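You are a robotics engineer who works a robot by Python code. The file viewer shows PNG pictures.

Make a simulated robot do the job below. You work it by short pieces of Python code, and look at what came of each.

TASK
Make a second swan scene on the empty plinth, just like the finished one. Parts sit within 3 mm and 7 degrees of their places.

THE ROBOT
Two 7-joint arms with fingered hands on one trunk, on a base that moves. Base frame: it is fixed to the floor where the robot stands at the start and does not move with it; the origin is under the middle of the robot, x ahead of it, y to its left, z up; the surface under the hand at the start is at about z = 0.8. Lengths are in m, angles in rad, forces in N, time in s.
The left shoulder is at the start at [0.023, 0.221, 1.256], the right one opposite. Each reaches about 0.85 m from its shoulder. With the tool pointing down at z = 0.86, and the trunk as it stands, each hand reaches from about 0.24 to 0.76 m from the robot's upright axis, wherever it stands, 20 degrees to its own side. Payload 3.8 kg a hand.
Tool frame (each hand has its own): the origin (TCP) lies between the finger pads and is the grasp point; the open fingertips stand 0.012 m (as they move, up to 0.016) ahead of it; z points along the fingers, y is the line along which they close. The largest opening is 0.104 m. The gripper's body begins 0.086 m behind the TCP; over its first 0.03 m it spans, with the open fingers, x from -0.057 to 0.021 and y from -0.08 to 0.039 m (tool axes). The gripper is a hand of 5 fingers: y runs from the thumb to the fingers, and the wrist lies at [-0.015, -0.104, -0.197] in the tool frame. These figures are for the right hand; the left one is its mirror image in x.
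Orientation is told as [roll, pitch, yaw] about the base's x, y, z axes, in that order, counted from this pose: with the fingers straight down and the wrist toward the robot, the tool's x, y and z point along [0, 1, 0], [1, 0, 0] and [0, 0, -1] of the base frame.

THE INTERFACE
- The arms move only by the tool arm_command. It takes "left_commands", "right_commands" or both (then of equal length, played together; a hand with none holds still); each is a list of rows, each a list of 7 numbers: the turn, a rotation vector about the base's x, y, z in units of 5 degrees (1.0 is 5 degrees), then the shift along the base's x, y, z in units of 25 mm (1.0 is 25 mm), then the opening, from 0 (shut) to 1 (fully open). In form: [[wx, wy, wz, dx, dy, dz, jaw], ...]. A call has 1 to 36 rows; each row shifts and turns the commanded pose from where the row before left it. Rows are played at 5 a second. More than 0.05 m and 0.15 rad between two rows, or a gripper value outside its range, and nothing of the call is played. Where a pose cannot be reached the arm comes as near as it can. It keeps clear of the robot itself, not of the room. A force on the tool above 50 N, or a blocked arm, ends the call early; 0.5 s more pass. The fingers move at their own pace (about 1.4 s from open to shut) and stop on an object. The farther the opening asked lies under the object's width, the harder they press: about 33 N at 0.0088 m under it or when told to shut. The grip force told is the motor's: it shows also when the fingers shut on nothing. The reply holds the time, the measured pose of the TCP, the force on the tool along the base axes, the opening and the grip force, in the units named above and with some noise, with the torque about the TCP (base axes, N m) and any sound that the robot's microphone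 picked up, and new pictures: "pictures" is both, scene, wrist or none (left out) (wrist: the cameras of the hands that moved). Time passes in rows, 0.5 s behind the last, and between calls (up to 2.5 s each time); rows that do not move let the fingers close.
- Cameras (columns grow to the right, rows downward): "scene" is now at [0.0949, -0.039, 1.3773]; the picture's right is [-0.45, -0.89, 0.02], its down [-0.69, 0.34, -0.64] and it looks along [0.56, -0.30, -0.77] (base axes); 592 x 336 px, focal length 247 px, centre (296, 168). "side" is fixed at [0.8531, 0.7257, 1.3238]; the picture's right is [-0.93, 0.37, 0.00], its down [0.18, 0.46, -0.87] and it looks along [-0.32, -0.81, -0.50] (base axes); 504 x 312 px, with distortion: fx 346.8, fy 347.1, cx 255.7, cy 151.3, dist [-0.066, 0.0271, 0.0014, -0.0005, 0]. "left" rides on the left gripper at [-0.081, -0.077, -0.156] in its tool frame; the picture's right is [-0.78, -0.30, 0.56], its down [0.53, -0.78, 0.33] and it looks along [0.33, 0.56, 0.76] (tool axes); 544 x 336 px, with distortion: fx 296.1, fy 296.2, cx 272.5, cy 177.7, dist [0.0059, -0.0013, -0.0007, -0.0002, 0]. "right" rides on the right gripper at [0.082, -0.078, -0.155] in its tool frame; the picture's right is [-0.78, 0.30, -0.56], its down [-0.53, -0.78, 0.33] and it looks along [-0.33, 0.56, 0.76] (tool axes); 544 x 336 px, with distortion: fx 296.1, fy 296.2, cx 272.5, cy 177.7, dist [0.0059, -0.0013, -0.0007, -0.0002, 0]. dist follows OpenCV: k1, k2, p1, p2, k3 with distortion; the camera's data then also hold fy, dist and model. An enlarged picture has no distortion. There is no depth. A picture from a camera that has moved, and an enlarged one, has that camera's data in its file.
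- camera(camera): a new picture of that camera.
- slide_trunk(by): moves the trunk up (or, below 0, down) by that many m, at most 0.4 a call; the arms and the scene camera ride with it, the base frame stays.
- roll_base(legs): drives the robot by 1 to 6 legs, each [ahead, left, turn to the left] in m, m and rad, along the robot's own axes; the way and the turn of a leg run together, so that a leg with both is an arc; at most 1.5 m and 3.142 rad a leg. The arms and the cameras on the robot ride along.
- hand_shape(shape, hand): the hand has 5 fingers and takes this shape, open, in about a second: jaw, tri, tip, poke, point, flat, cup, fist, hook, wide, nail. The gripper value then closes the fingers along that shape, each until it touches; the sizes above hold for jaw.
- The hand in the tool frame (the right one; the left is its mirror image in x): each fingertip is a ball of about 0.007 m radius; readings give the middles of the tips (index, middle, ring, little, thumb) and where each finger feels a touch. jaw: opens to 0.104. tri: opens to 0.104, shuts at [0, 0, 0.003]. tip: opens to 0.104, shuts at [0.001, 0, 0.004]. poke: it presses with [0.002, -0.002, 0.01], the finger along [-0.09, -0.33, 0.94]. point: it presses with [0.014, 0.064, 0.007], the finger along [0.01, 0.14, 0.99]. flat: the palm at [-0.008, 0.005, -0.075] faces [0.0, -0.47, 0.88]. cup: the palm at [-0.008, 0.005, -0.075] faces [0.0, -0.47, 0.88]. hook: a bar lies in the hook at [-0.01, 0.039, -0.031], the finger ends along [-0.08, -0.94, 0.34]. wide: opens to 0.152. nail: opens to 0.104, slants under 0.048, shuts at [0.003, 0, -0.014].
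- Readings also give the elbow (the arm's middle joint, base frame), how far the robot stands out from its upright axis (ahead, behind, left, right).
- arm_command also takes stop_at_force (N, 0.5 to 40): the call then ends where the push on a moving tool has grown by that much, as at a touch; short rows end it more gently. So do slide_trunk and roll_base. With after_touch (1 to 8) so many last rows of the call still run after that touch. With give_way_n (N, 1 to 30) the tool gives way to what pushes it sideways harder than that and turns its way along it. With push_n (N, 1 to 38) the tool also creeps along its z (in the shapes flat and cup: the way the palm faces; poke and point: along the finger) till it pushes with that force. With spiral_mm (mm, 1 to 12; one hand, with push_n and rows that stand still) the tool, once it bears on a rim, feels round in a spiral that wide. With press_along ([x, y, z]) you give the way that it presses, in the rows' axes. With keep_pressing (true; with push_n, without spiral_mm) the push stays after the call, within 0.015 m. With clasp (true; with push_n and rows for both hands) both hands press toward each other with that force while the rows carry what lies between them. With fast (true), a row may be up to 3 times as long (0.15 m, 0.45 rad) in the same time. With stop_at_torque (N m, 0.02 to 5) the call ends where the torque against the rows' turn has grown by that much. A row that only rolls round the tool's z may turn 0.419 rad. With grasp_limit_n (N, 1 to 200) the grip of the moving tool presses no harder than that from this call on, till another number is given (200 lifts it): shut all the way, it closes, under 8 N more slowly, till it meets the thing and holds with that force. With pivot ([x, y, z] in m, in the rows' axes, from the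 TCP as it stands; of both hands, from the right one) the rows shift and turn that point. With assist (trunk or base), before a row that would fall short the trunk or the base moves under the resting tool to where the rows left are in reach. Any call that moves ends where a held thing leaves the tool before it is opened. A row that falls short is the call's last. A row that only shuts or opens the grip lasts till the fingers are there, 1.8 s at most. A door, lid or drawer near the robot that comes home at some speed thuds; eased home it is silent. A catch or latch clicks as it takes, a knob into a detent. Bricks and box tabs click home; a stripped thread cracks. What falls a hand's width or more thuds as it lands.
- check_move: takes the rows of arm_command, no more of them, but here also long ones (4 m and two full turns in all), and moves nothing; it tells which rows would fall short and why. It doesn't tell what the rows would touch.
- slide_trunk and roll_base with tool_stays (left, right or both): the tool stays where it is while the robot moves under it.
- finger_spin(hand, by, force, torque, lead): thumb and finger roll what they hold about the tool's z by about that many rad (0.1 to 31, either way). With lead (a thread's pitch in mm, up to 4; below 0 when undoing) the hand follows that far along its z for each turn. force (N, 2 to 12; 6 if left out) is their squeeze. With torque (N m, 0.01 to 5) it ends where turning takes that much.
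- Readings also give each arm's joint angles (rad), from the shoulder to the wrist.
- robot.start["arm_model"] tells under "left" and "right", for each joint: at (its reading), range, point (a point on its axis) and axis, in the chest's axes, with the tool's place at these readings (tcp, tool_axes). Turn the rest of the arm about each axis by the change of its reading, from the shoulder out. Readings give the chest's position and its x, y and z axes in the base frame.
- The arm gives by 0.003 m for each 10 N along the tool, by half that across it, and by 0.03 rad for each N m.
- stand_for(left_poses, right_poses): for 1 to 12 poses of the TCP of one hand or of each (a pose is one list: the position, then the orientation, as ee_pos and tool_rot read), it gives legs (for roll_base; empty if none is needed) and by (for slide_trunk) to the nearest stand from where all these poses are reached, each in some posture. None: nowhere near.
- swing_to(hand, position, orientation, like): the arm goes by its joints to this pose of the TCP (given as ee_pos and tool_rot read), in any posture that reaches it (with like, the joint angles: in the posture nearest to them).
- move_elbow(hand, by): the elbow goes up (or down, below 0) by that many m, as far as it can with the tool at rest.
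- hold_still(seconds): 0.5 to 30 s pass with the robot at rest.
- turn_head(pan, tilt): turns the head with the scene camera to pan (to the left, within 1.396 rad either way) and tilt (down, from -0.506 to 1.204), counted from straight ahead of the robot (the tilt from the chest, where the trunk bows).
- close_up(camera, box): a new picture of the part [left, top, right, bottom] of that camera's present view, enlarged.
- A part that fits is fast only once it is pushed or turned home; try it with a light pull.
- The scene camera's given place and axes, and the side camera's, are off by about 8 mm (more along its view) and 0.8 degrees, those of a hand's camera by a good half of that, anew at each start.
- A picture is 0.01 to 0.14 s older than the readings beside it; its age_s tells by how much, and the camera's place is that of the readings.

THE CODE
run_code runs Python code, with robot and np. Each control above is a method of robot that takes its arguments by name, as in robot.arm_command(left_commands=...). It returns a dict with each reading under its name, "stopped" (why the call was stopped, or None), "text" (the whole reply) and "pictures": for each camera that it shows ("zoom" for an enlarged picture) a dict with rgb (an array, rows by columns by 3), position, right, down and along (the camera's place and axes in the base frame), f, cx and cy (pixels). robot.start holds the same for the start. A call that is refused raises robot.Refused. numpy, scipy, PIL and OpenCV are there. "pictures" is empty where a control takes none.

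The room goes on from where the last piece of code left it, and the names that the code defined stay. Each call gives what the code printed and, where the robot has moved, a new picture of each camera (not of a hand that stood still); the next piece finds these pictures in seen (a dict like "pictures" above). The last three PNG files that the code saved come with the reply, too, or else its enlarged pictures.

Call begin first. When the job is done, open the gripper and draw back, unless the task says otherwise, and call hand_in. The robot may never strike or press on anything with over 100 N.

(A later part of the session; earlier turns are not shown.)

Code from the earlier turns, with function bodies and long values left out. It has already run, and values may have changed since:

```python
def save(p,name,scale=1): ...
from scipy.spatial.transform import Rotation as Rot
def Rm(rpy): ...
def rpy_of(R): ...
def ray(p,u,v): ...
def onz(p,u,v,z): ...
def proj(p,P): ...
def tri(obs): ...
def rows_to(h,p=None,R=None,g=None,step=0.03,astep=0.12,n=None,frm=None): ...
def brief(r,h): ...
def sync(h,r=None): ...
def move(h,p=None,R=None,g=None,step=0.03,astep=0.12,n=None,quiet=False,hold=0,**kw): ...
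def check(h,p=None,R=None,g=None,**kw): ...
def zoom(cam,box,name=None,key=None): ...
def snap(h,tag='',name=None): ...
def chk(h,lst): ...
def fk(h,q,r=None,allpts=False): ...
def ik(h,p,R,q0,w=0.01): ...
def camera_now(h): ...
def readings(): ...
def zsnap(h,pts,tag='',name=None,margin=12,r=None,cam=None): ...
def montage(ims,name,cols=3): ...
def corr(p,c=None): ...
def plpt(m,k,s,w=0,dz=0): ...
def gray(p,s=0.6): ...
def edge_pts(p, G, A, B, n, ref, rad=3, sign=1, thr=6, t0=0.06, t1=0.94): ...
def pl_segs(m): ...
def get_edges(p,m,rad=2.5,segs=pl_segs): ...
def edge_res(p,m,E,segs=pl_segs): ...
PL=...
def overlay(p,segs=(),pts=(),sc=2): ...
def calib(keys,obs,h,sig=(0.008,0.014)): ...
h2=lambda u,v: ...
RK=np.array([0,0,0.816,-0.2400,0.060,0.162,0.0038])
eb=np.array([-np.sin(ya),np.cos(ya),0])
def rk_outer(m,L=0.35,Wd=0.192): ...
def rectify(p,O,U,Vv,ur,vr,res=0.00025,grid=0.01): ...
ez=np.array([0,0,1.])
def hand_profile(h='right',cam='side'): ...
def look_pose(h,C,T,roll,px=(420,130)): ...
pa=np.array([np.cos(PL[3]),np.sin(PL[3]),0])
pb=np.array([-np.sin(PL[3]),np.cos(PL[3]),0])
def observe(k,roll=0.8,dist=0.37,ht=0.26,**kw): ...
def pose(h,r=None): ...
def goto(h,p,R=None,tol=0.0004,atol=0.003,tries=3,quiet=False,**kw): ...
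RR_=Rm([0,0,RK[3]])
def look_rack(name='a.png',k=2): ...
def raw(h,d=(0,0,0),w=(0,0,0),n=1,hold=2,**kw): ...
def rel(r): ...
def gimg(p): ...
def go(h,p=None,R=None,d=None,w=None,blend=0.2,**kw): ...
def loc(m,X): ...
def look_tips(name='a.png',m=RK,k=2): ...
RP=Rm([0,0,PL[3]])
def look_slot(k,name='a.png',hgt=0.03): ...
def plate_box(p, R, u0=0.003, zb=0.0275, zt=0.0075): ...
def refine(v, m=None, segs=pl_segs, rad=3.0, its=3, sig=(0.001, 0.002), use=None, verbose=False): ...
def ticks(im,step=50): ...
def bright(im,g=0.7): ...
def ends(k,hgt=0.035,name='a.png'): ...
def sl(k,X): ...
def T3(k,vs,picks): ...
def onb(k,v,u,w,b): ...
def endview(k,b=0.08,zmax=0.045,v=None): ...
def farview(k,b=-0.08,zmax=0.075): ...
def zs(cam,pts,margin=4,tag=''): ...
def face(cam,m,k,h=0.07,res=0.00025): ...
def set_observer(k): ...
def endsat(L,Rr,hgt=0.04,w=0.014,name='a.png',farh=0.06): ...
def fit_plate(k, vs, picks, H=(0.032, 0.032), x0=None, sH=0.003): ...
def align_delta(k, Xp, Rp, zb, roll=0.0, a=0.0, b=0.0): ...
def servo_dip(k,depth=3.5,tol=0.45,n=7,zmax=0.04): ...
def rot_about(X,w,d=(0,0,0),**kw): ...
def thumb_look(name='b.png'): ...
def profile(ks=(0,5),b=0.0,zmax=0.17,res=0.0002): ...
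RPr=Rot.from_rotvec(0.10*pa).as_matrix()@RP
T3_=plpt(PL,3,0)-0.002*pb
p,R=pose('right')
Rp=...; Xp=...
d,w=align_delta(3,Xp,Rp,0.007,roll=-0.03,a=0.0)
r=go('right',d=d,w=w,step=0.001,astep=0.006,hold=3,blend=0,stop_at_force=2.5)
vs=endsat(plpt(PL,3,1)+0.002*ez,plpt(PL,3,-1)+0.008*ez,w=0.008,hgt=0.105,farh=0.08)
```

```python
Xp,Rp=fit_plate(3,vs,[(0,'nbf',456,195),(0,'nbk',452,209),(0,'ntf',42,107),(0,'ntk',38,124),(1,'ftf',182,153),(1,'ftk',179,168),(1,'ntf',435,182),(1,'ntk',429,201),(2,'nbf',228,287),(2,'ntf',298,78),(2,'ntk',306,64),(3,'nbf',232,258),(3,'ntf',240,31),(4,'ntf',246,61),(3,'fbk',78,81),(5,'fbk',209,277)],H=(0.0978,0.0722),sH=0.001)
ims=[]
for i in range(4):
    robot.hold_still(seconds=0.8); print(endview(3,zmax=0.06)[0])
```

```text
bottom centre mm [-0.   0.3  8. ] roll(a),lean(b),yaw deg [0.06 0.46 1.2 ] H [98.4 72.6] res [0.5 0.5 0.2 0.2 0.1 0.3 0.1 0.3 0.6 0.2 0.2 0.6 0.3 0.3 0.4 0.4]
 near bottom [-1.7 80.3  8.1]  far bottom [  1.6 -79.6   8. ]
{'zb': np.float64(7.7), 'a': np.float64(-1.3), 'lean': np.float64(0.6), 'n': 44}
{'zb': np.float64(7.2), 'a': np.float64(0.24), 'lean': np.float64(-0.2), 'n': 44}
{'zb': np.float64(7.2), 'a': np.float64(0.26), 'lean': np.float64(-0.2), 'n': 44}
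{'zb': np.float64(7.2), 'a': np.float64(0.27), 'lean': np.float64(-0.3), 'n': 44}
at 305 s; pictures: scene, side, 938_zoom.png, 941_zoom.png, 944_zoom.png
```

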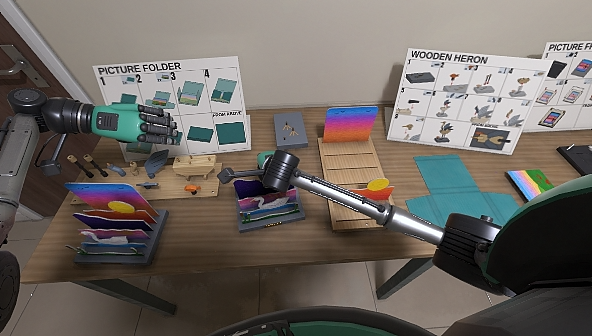

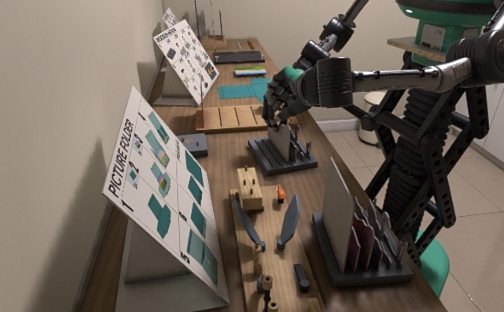

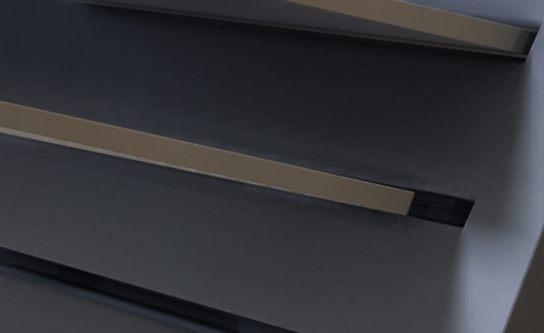

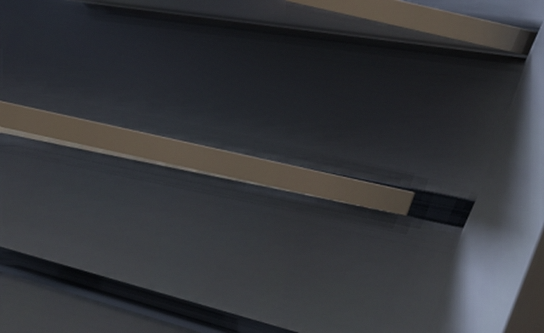

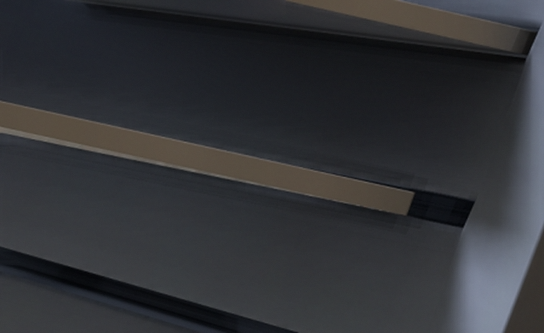

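```python
r=rot_about(plpt(PL,3,0)+0.008*ez,-0.018*pa,-0.0025*ez,n=4,stop_at_force=2.0)
servo_dip(3,depth=2.5,tol=0.6)
vs=endsat(plpt(PL,3,1),plpt(PL,3,-1),w=0.008,hgt=0.10,farh=0.08)
```

```text
right t 306.4 stop None pos [0.4703, -0.0651, 0.8961] rot [0.077, -0.045, -0.119] F [-0.1, -0.1, 0.3] T [-0.04, -0.02, 0.02] gap 0.0 gf 7.1
{'zb': np.float64(3.7), 'a': np.float64(-0.04), 'lean': np.float64(-0.3), 'n': 44}
right t 308.6 stop None pos [0.4699, -0.0645, 0.8875] rot [0.077, -0.045, -0.119] F [-0.7, 0.4, -0.9] T [-0.01, -0.01, -0.04] gap 0.0 gf 6.5
dipped {'zb': np.float64(-1.3), 'a': np.float64(-0.38), 'lean': np.float64(-0.3), 'n': 44}
at 309 s; pictures: scene, right, side, b.png, a.png
```

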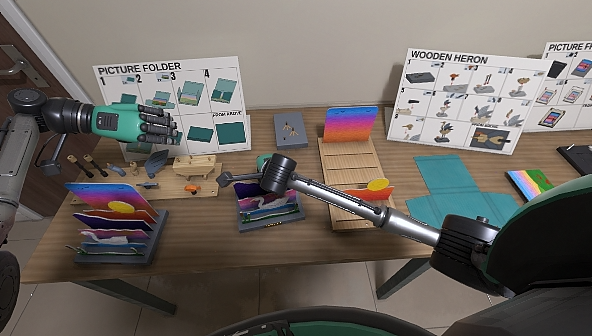

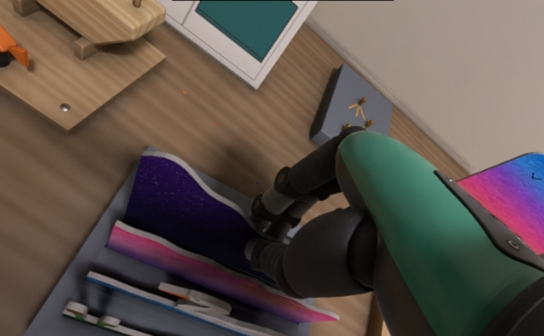

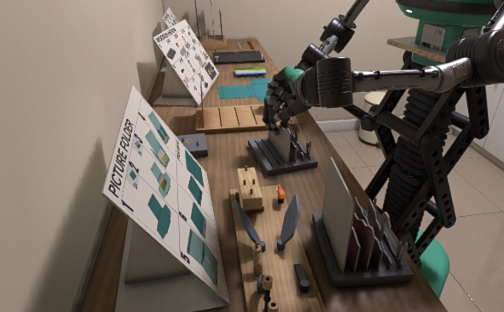

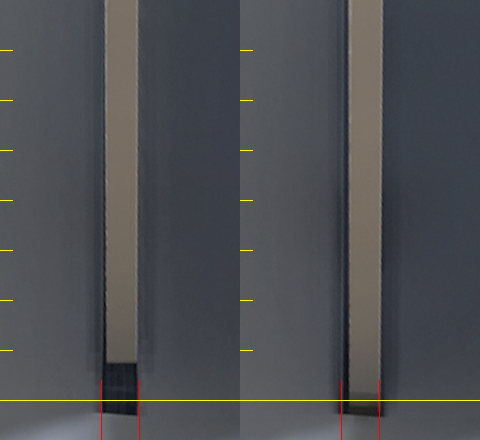

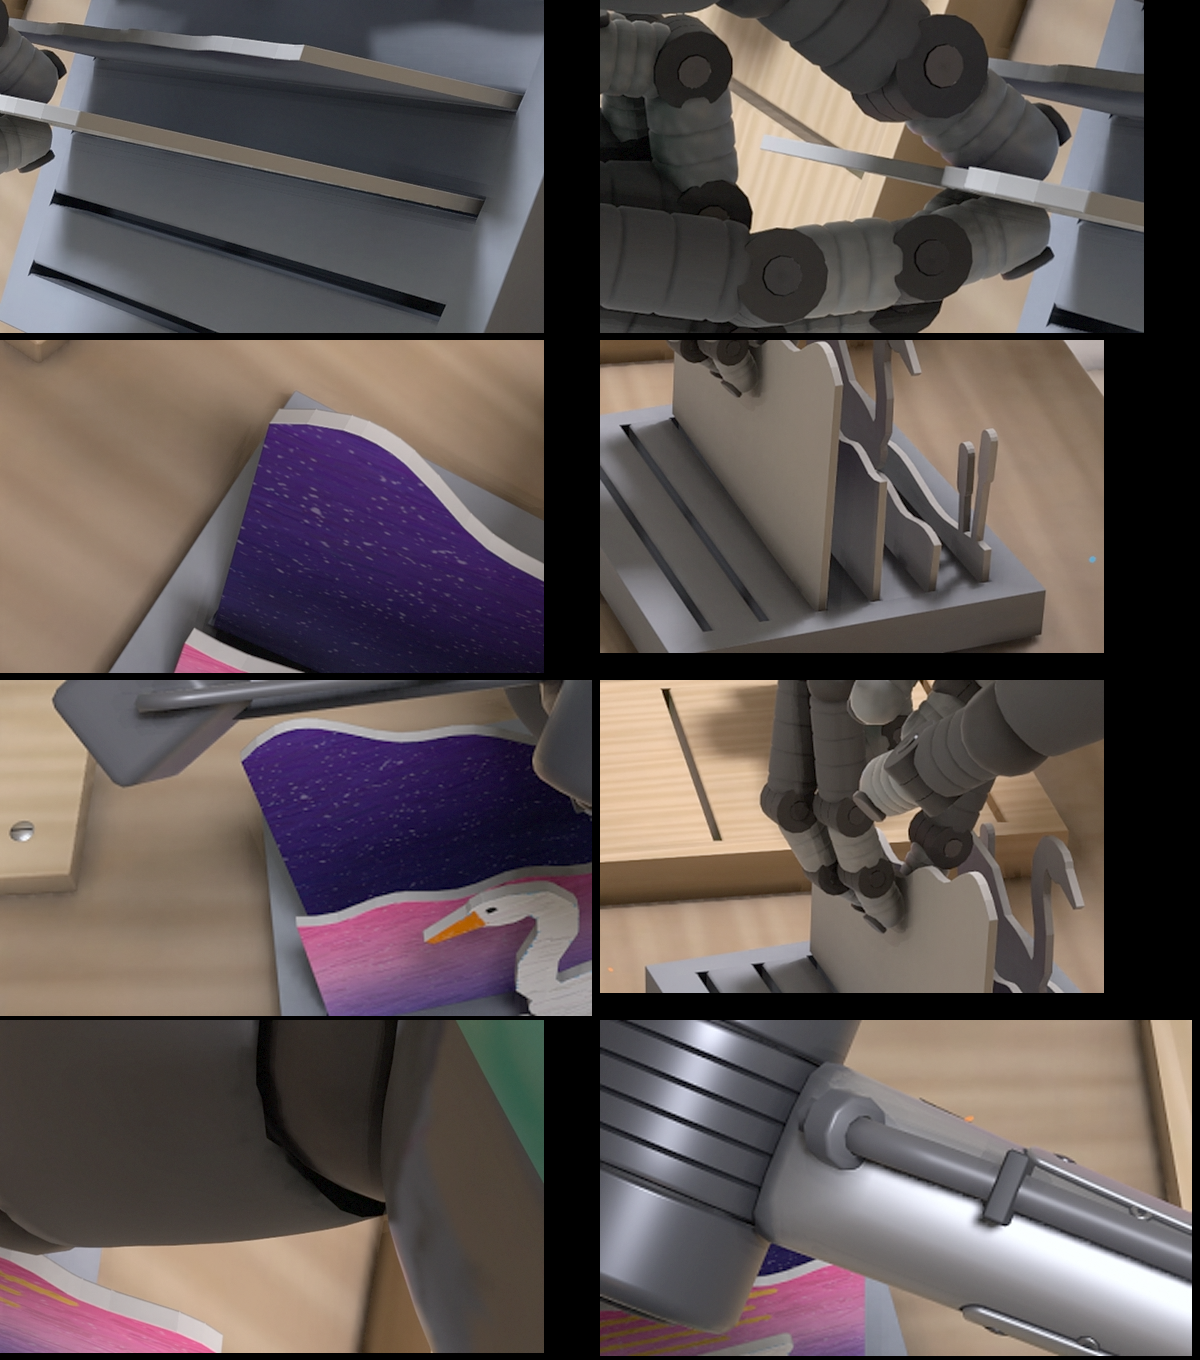

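```python
r=rot_about(plpt(PL,3,0),0.015*pa,-0.0035*ez+0.0003*pb,n=4,stop_at_force=2.0)
print(sl(3,r['right_ee_pos']))
vs=endsat(plpt(PL,3,1),plpt(PL,3,-1),w=0.008,hgt=0.10,farh=0.08)
```

```text
right t 310.0 stop None pos [0.4698, -0.0667, 0.8841] rot [0.086, -0.047, -0.122] F [0.2, 0.5, -1.0] T [-0.01, -0.01, 0.0] gap 0.0 gf 7.0
[-0.1869 -2.4786 65.9738]
at 310 s; pictures: scene, right, side, a.png
```

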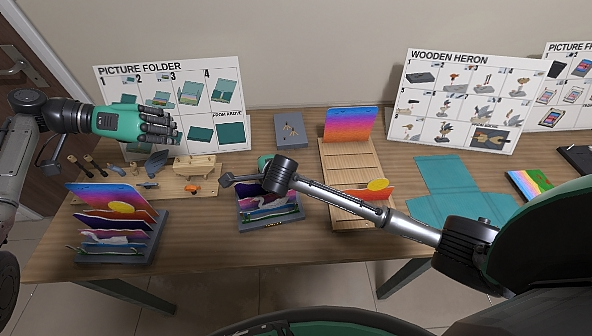

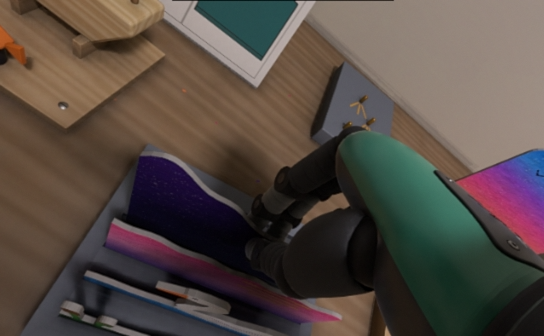

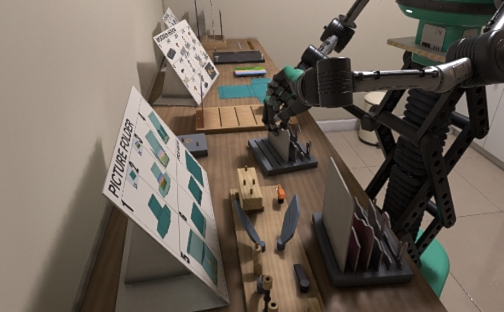

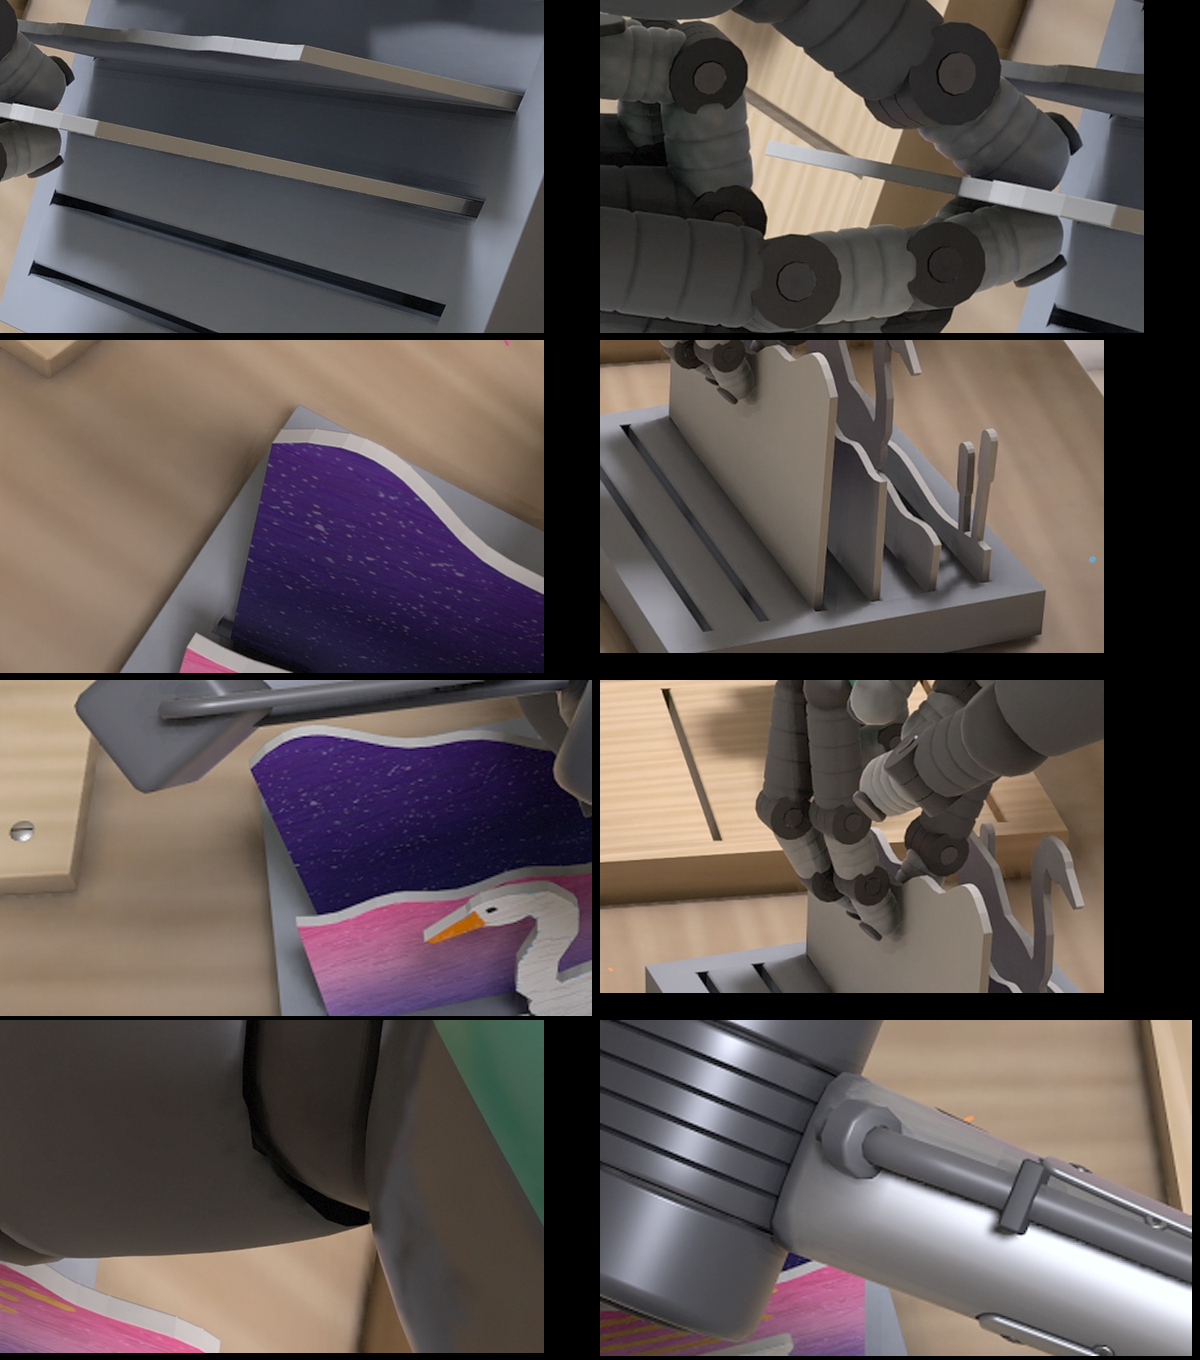

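```python
r=go('right',d=0.0015*ez+0.0005*pb,n=2,blend=0)
r=go('right',d=0.0018*pb,step=0.0005,stop_at_force=2.0,blend=0)
print(sl(3,r['right_ee_pos']))
vs=endsat(plpt(PL,3,1),plpt(PL,3,-1),w=0.008,hgt=0.10,farh=0.08)
```

```text
right t 310.9 stop None pos [0.4692, -0.0668, 0.8846] rot [0.093, -0.048, -0.119] F [0.1, 0.4, -0.8] T [0.04, -0.02, 0.0] gap 0.0 gf 7.1
right t 312.3 stop None pos [0.4695, -0.0647, 0.8861] rot [0.093, -0.048, -0.119] F [-0.7, -0.3, 0.6] T [-0.01, -0.03, -0.02] gap 0.0 gf 6.7
[-0.643  -0.5084 67.9738]
at 312 s; pictures: scene, side, a.png
```

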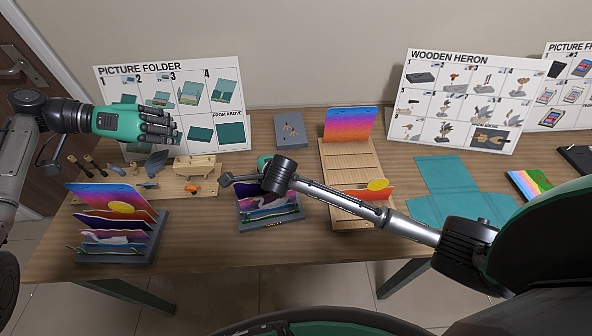

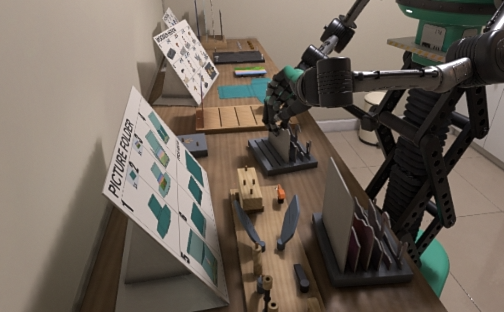

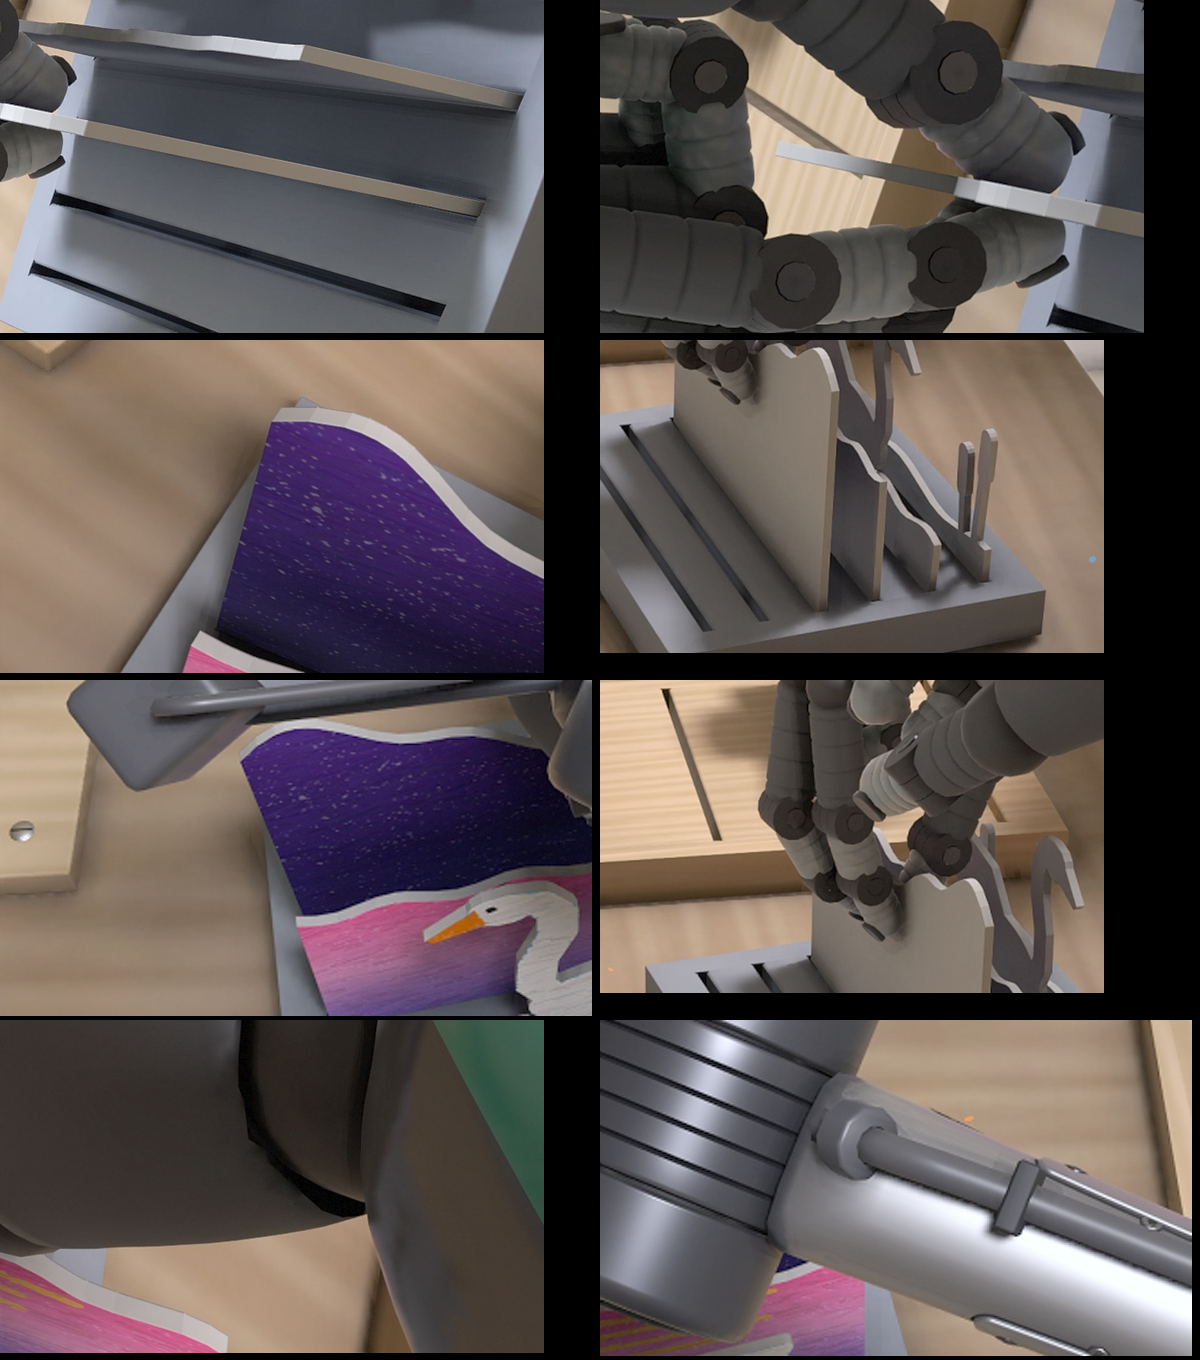

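```python
r=go('right',d=-0.003*ez,step=0.001,stop_at_force=2.0,blend=0)
if not r['stopped']: r=go('right',d=-0.003*ez-0.0009*pb,step=0.001,stop_at_force=2.0,blend=0)
if not r['stopped']: r=go('right',d=-0.007*ez,step=0.0007,stop_at_force=2.0,blend=0)
print(sl(3,r['right_ee_pos']),r.get('right_touch'))
print(endview(3,zmax=0.06)[0])
vs=endsat(plpt(PL,3,1),plpt(PL,3,-1),w=0.008,hgt=0.10,farh=0.08)
```

```text
right t 313.5 stop None pos [0.47, -0.0651, 0.8825] rot [0.093, -0.048, -0.121] F [0.7, -0.5, -0.7] T [-0.01, 0.02, -0.03] gap 0.0 gf 6.9
right t 314.9 stop None pos [0.4695, -0.0656, 0.8791] rot [0.093, -0.048, -0.121] F [-0.1, -0.6, 0.2] T [-0.02, -0.01, 0.0] gap 0.0 gf 6.8
right t 316.9 stop stopped in row 8 (right hand): the force on the tool changed by as much as was asked; the commanded pose now lies on the row's line, as far along as the tool got pos [0.4694, -0.0647, 0.8786] rot [0.093, -0.048, -0.121] F [0.6, -0.2, 1.4] T [0.02, -0.02, 0.0] gap 0.0 gf 6.5
[-0.7427 -0.5162 60.4738] [[0.0093, 0.0012, 0.0034], [-0.0085, 0.0012, 0.0033], None, None, [-0.0003, -0.002, 0.0026]]
{'zb': np.float64(-1.8), 'a': np.float64(-0.3), 'lean': np.float64(0.1), 'n': 44}
at 317 s; pictures: scene, right, side, a.png
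```

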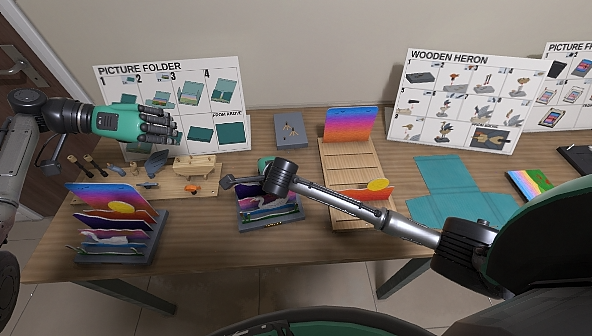

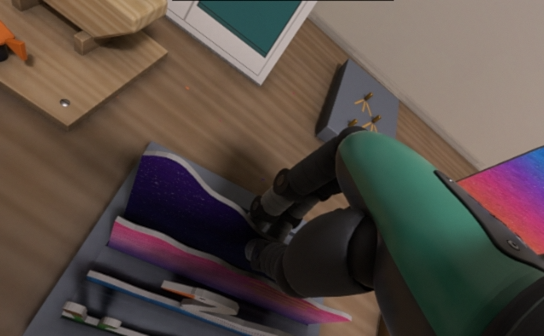

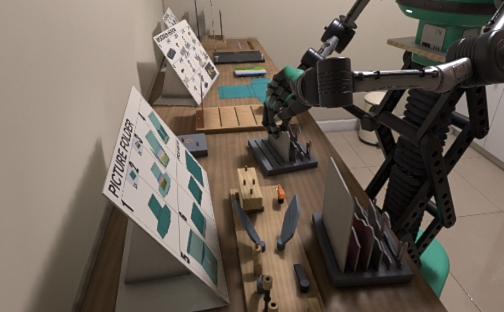

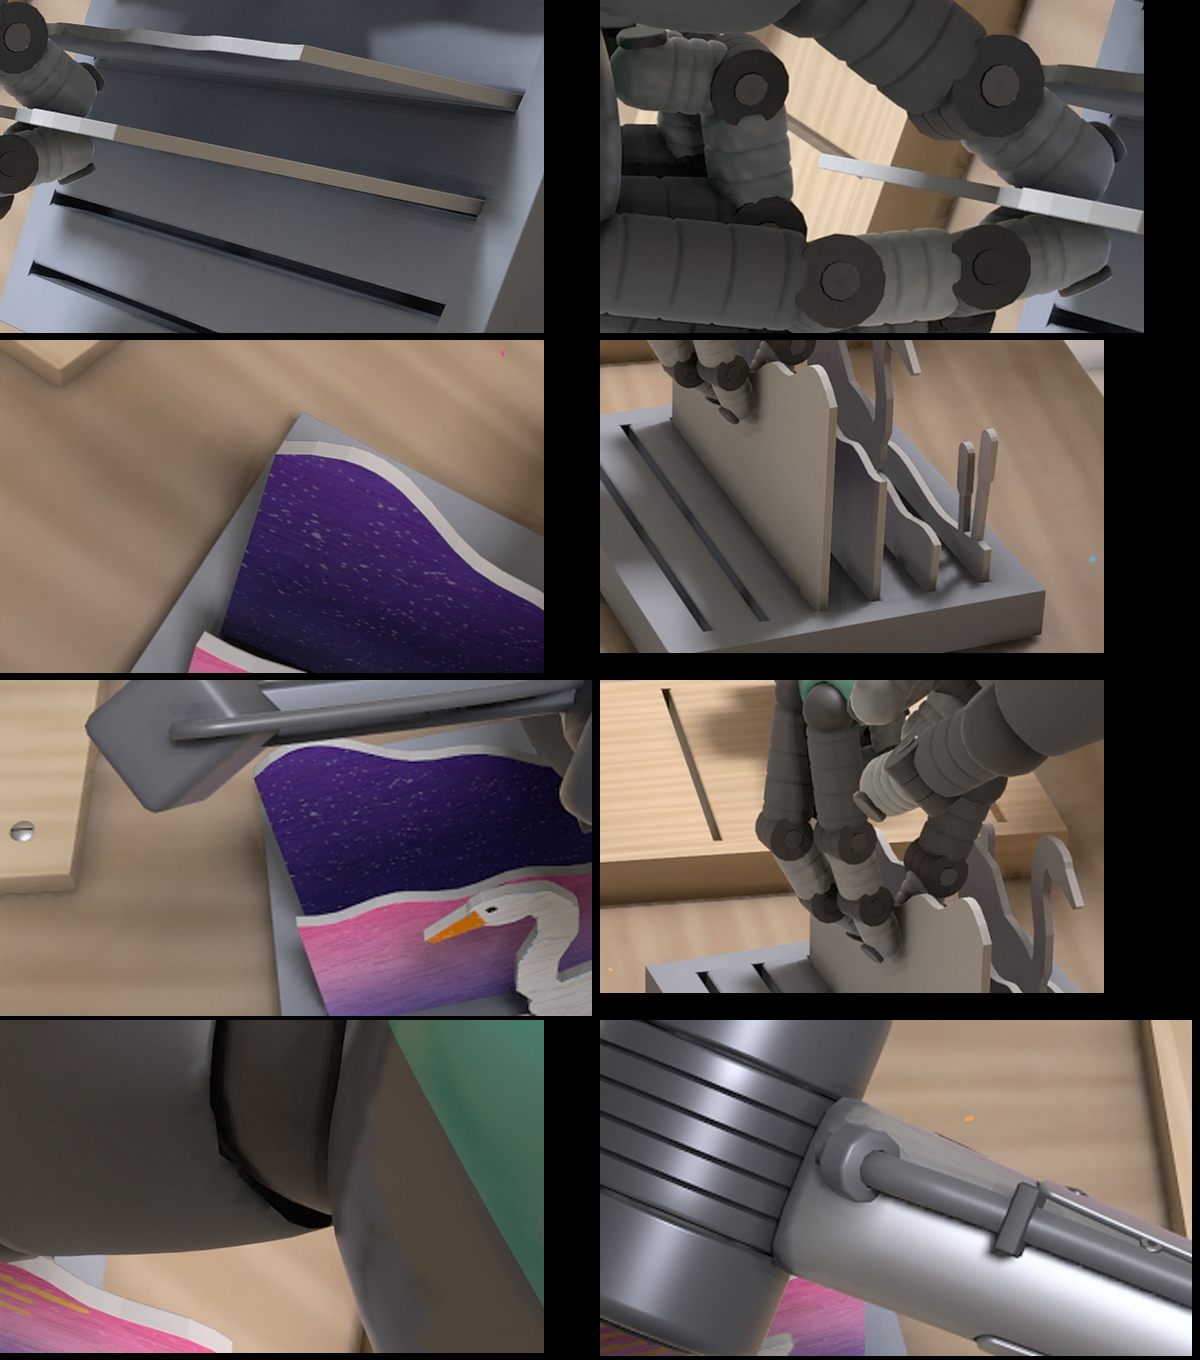

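```python
print(T3(3,vs,[(0,118,124),(2,274,116),(4,254,97)]),onb(3,vs[1],221,156,-0.079))
r=go('right',d=0.0012*ez-0.0011*pb,n=2,blend=0)
r=go('right',d=-0.004*ez,step=0.0006,stop_at_force=2.5,blend=0); print(sl(3,r['right_ee_pos']))
print(endview(3,zmax=0.06)[0])
vs=endsat(plpt(PL,3,1),plpt(PL,3,-1),w=0.008,hgt=0.10,farh=0.08)
```

```text
(array([-1.3, 82. , 84.8]), array([0.3, 0.6, 0.9])) [ -0.05 -79.    60.6 ]
right t 317.8 stop None pos [0.4696, -0.0659, 0.8786] rot [0.093, -0.048, -0.119] F [0.7, -0.1, -0.2] T [0.01, 0.02, -0.03] gap 0.0 gf 7.1
right t 319.8 stop stopped in row 7 (right hand): the force on the tool changed by as much as was asked; the commanded pose now lies on the row's line, as far along as the tool got pos [0.4699, -0.0664, 0.8756] rot [0.093, -0.048, -0.119] F [0.3, 0.0, 1.2] T [-0.02, -0.02, -0.06] gap 0.0 gf 7.5
[-0.1108 -2.1717 57.4738]
{'zb': np.float64(-1.8), 'a': np.float64(-0.22), 'lean': np.float64(0.4), 'n': 44}
at 320 s; pictures: scene, side, a.png
```

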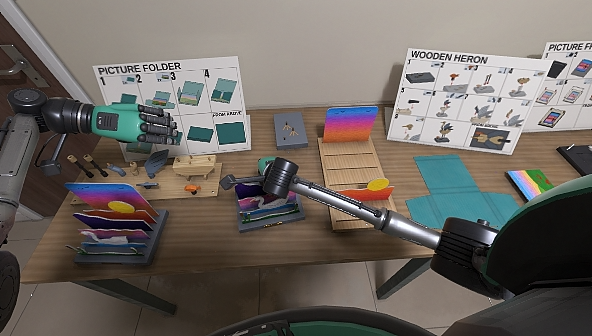

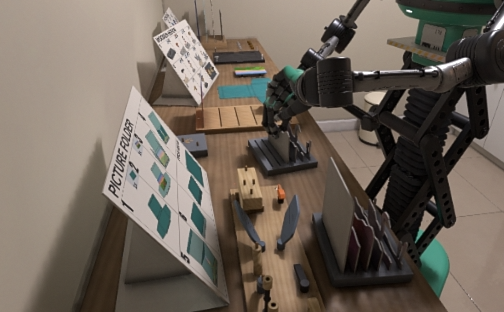

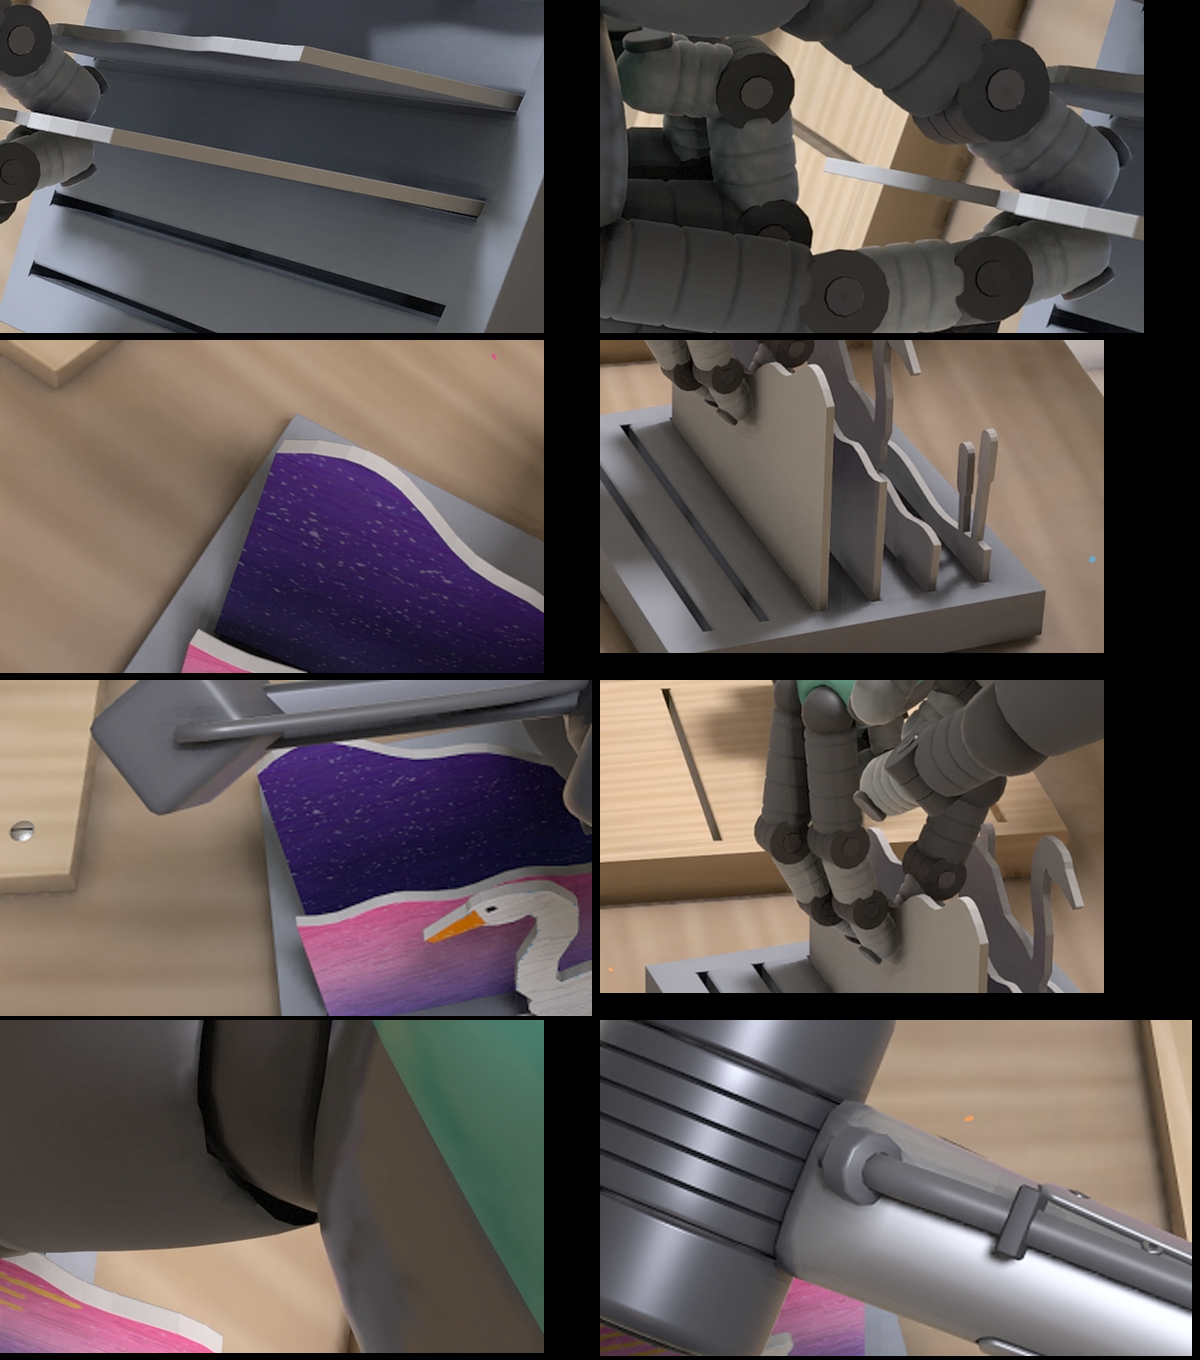

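```python
r=go('right',d=0.0007*ez,blend=0)
r=move('right',g=0.065,hold=5); print(r['right_fingertips'],r.get('right_touch'))
r=go('right',d=0.02*ez,step=0.002,stop_at_force=2.5,blend=0); print(r.get('right_touch'))
if not r['stopped']: r=go('right',d=0.035*ez-0.004*pb,step=0.005,stop_at_force=2.5,blend=0)
if not r['stopped']:
    r=go('right',d=0.06*ez,step=0.015)
    r=go('right',[0.44,-0.24,1.03],RR_,g=0.14,step=0.02)
    for k in range(4): print(k,endview(k,zmax=0.055 if k>=2 else 0.025)[0])
    v=set_observer(4)
    montage([profile((0,4),0.08,0.11,0.0002)],'a.png',1)
```

```text
right t 320.4 stop None pos [0.4709, -0.0677, 0.8752] rot [0.093, -0.046, -0.121] F [-0.7, -0.9, -0.3] T [0.0, -0.03, 0.0] gap 0.0 gf 7.6
right t 322.4 stop None pos [0.471, -0.0676, 0.8755] rot [0.093, -0.048, -0.119] F [0.0, 0.6, -0.1] T [-0.02, -0.01, -0.02] gap 0.0048 gf 0.0
[[0.0088, 0.0092, 0.0038], [-0.009, 0.0104, 0.0042], [-0.0252, -0.0076, -0.0556], [-0.0364, -0.0079, -0.0616], [0.0002, -0.0116, 0.0031]] None
right t 325.0 stop None pos [0.4706, -0.0671, 0.8953] rot [0.093, -0.048, -0.119] F [-0.4, 0.2, -0.2] T [-0.02, -0.02, -0.02] gap 0.0048 gf 0.1
None
right t 327.2 stop None pos [0.4705, -0.0716, 0.9315] rot [0.093, -0.048, -0.119] F [0.8, 0.3, 0.4] T [0.02, 0.02, -0.01] gap 0.0048 gf 0.0
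right t 328.5 stop None pos [0.4704, -0.0701, 0.9902] rot [0.093, -0.048, -0.119] F [-0.6, 0.2, -0.1] T [-0.01, 0.01, -0.01] gap 0.0048 gf 0.0
right t 330.8 stop None pos [0.4403, -0.2414, 1.0303] rot [-0.001, 0.001, -0.241] F [-0.5, 0.7, -0.7] T [-0.01, 0.02, 0.0] gap 0.012 gf 0.1
0 {'zb': np.float64(-0.8), 'a': np.float64(-0.14), 'lean': np.float64(0.2), 'n': 32}
1 {'zb': np.float64(-1.3), 'a': np.float64(-0.54), 'lean': np.float64(-2.8), 'n': 40}
2 {'zb': np.float64(2.2), 'a': np.float64(0.1), 'lean': np.float64(-0.0), 'n': 44}
3 {'zb': np.float64(-1.3), 'a': np.float64(-0.05), 'lean': np.float64(-0.3), 'n': 45}
left t 331.9 stop None pos [0.5833, 0.1289, 1.0335] rot [0.683, -0.308, -2.239] F [0.7, 0.7, -0.2] T [-0.02, 0.01, 0.0] gap 0.0108 gf 0.0
refine [ 0.1 -0.2 -1.1 -0.5  3.9 -0.2] 64 0.09
observer off plane [ -0.3 373.3 262.3]
at 332 s; pictures: scene, right, left, side, a.png
```

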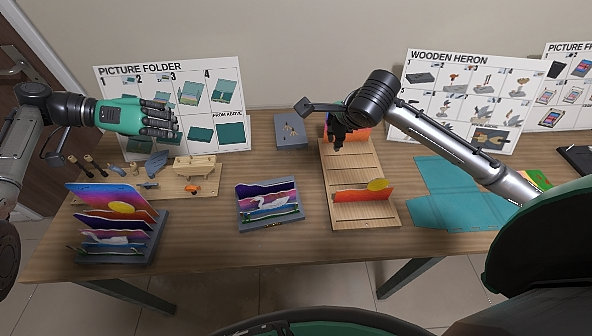

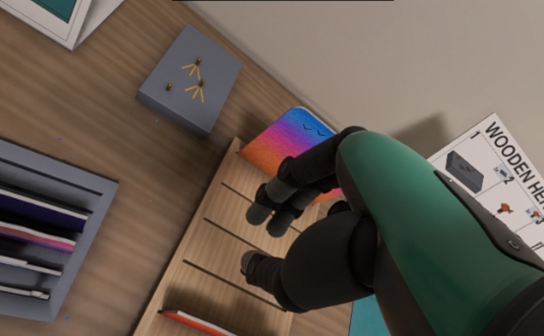

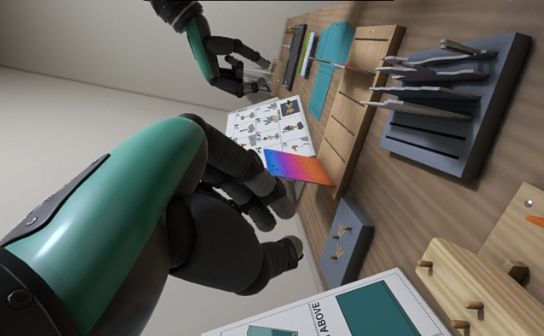

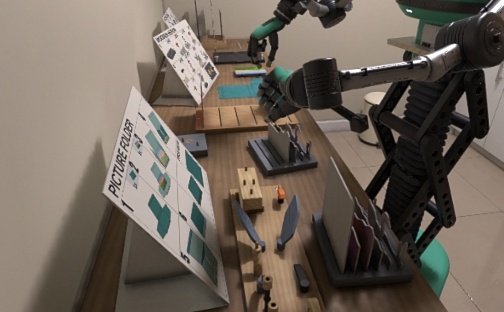

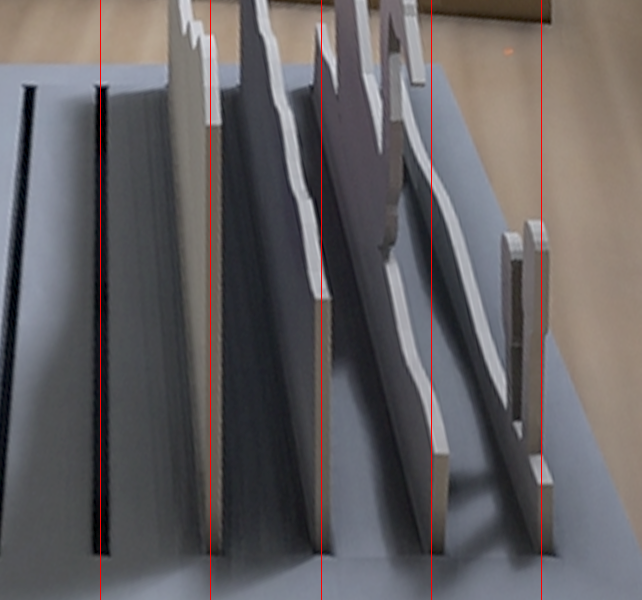

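```python
K=plpt(RK,1,0)-0.018*eb
chk('right',[(K+0.18*ez,RR_),(K+0.10*ez,RR_)])
r=go('right',K+0.17*ez,RR_,step=0.02)
r=go('right',K+0.13*ez,RR_,step=0.01,stop_at_force=2.5)
r=go('right',K+0.098*ez,RR_,step=0.003,stop_at_force=2.5); print(loc(RK,r['right_ee_pos'])+[0.09,0,0],r['right_joint angles'])
look_tips();
```

```text
5 every row is in reach
right t 333.9 stop None pos [0.3753, -0.3403, 0.9854] rot [-0.001, 0.002, -0.241] F [-0.3, -0.6, 0.1] T [0.03, -0.03, -0.04] gap 0.012 gf 0.0
right t 336.1 stop None pos [0.3746, -0.3394, 0.946] rot [-0.002, 0.001, -0.241] F [0.2, -0.5, -0.1] T [-0.01, 0.01, 0.0] gap 0.012 gf 0.0
right t 338.9 stop None pos [0.3753, -0.3399, 0.9142] rot [-0.002, 0.001, -0.243] F [-0.5, -0.6, -1.0] T [0.01, 0.02, 0.01] gap 0.012 gf 0.2
[ 0.0005 -0.0181  0.0982] [-0.384, 1.091, -0.126, 2.129, 0.342, -0.977, 1.016]
at 339 s; pictures: scene, right, side, a.png
```

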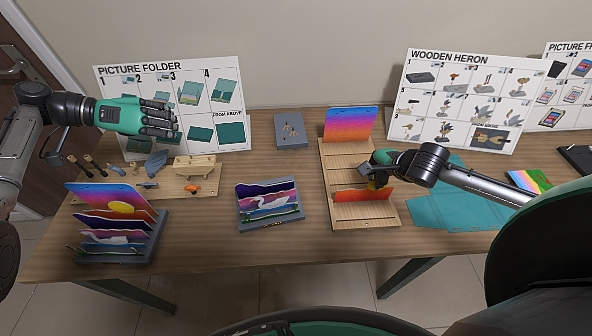

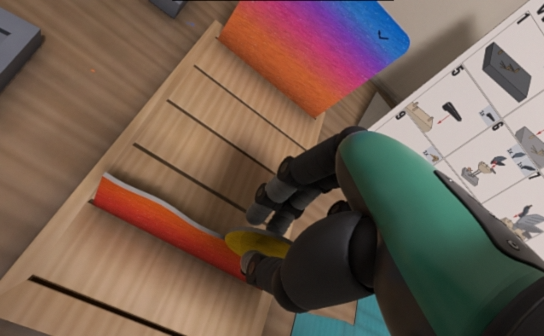

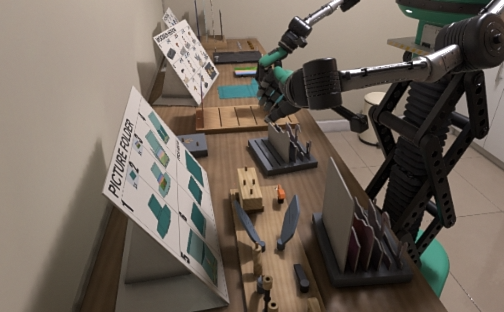

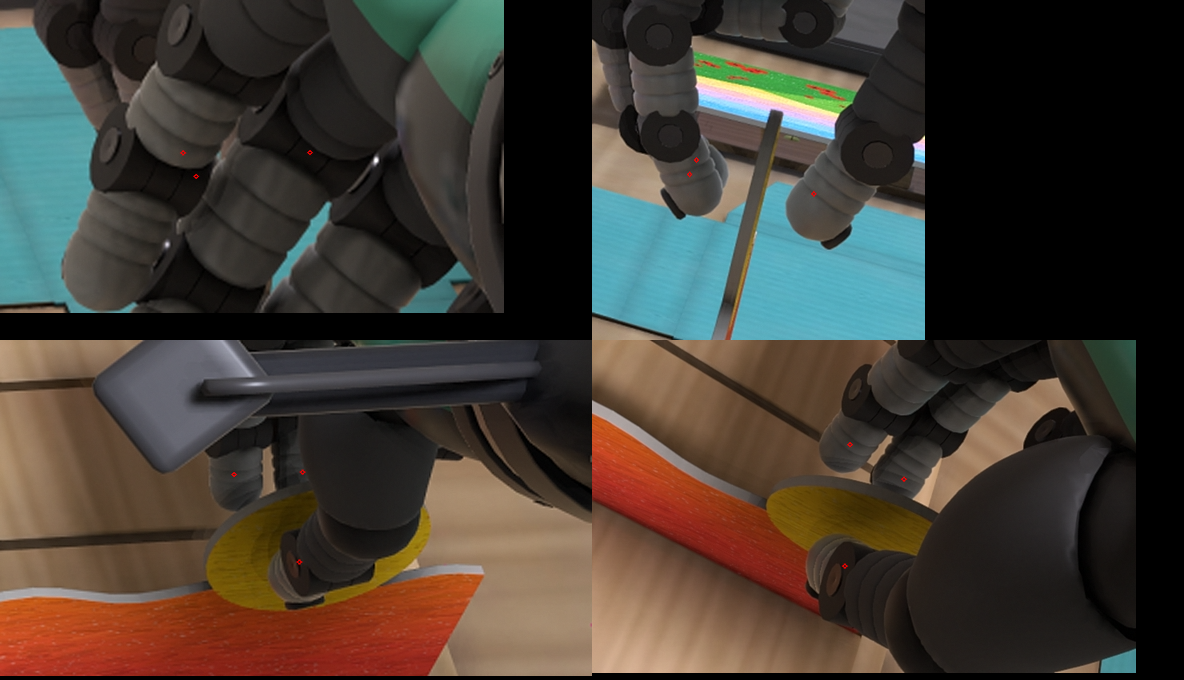

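```python
r=go('right',d=-0.004*ez,step=0.002,blend=0)
BOX=[70,140,310,300]
r=move('right',g=0.0,hold=6,grasp_limit_n=6); print(r['right_fingertips'],r.get('right_touch'))
ims=[zoom('right',BOX)['rgb']]
for dz in(0.008,0.010,0.008):
    r=go('right',d=dz*ez,step=0.002); ims.append(zoom('right',BOX)['rgb']); print(np.array(r['right_fingertips'])[[0,1,4]].ravel()*1000)
montage([bright(i) for i in ims],'a.png',2)
```

```text
right t 339.8 stop None pos [0.3748, -0.3408, 0.9098] rot [-0.001, 0.002, -0.241] F [-0.4, 0.2, 0.3] T [0.01, 0.01, -0.01] gap 0.012 gf 0.1
right t 341.6 stop None pos [0.3747, -0.3409, 0.9097] rot [-0.002, 0.002, -0.243] F [0.2, 0.0, -1.0] T [-0.02, -0.03, -0.02] gap 0.0 gf 5.8
[[0.0089, 0.0069, 0.0033], [-0.0092, 0.0074, 0.0035], [-0.0252, -0.0062, -0.0636], [-0.036, -0.0072, -0.0681], [-0.0008, -0.007, 0.0025]] [[0.0092, 0.0017, 0.0046], [-0.0086, 0.0019, 0.0032], None, None, [-0.0009, -0.0013, 0.0035]]
right t 342.9 stop None pos [0.3751, -0.3408, 0.9177] rot [-0.002, 0.002, -0.243] F [-1.2, -0.1, -0.8] T [0.02, -0.02, 0.01] gap 0.0 gf 5.3
[ 8.9  6.9  3.3 -9.2  7.4  3.5 -0.8 -7.   2.5]
right t 344.4 stop None pos [0.3757, -0.3402, 0.9281] rot [-0.002, 0.002, -0.241] F [-0.5, 0.1, -0.6] T [0.03, 0.02, 0.0] gap 0.0 gf 5.7
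[ 8.9  6.9  3.3 -9.2  7.4  3.5 -0.8 -7.   2.5]
right t 345.7 stop None pos [0.3744, -0.3411, 0.9348] rot [-0.002, 0.002, -0.241] F [1.0, -0.5, 0.1] T [0.02, -0.02, 0.03] gap 0.0 gf 5.4
[ 8.9  6.9  3.3 -7.3  7.3  3.4  0.7 -7.2  3.4]
at 346 s; pictures: scene, right, side, a.png
```

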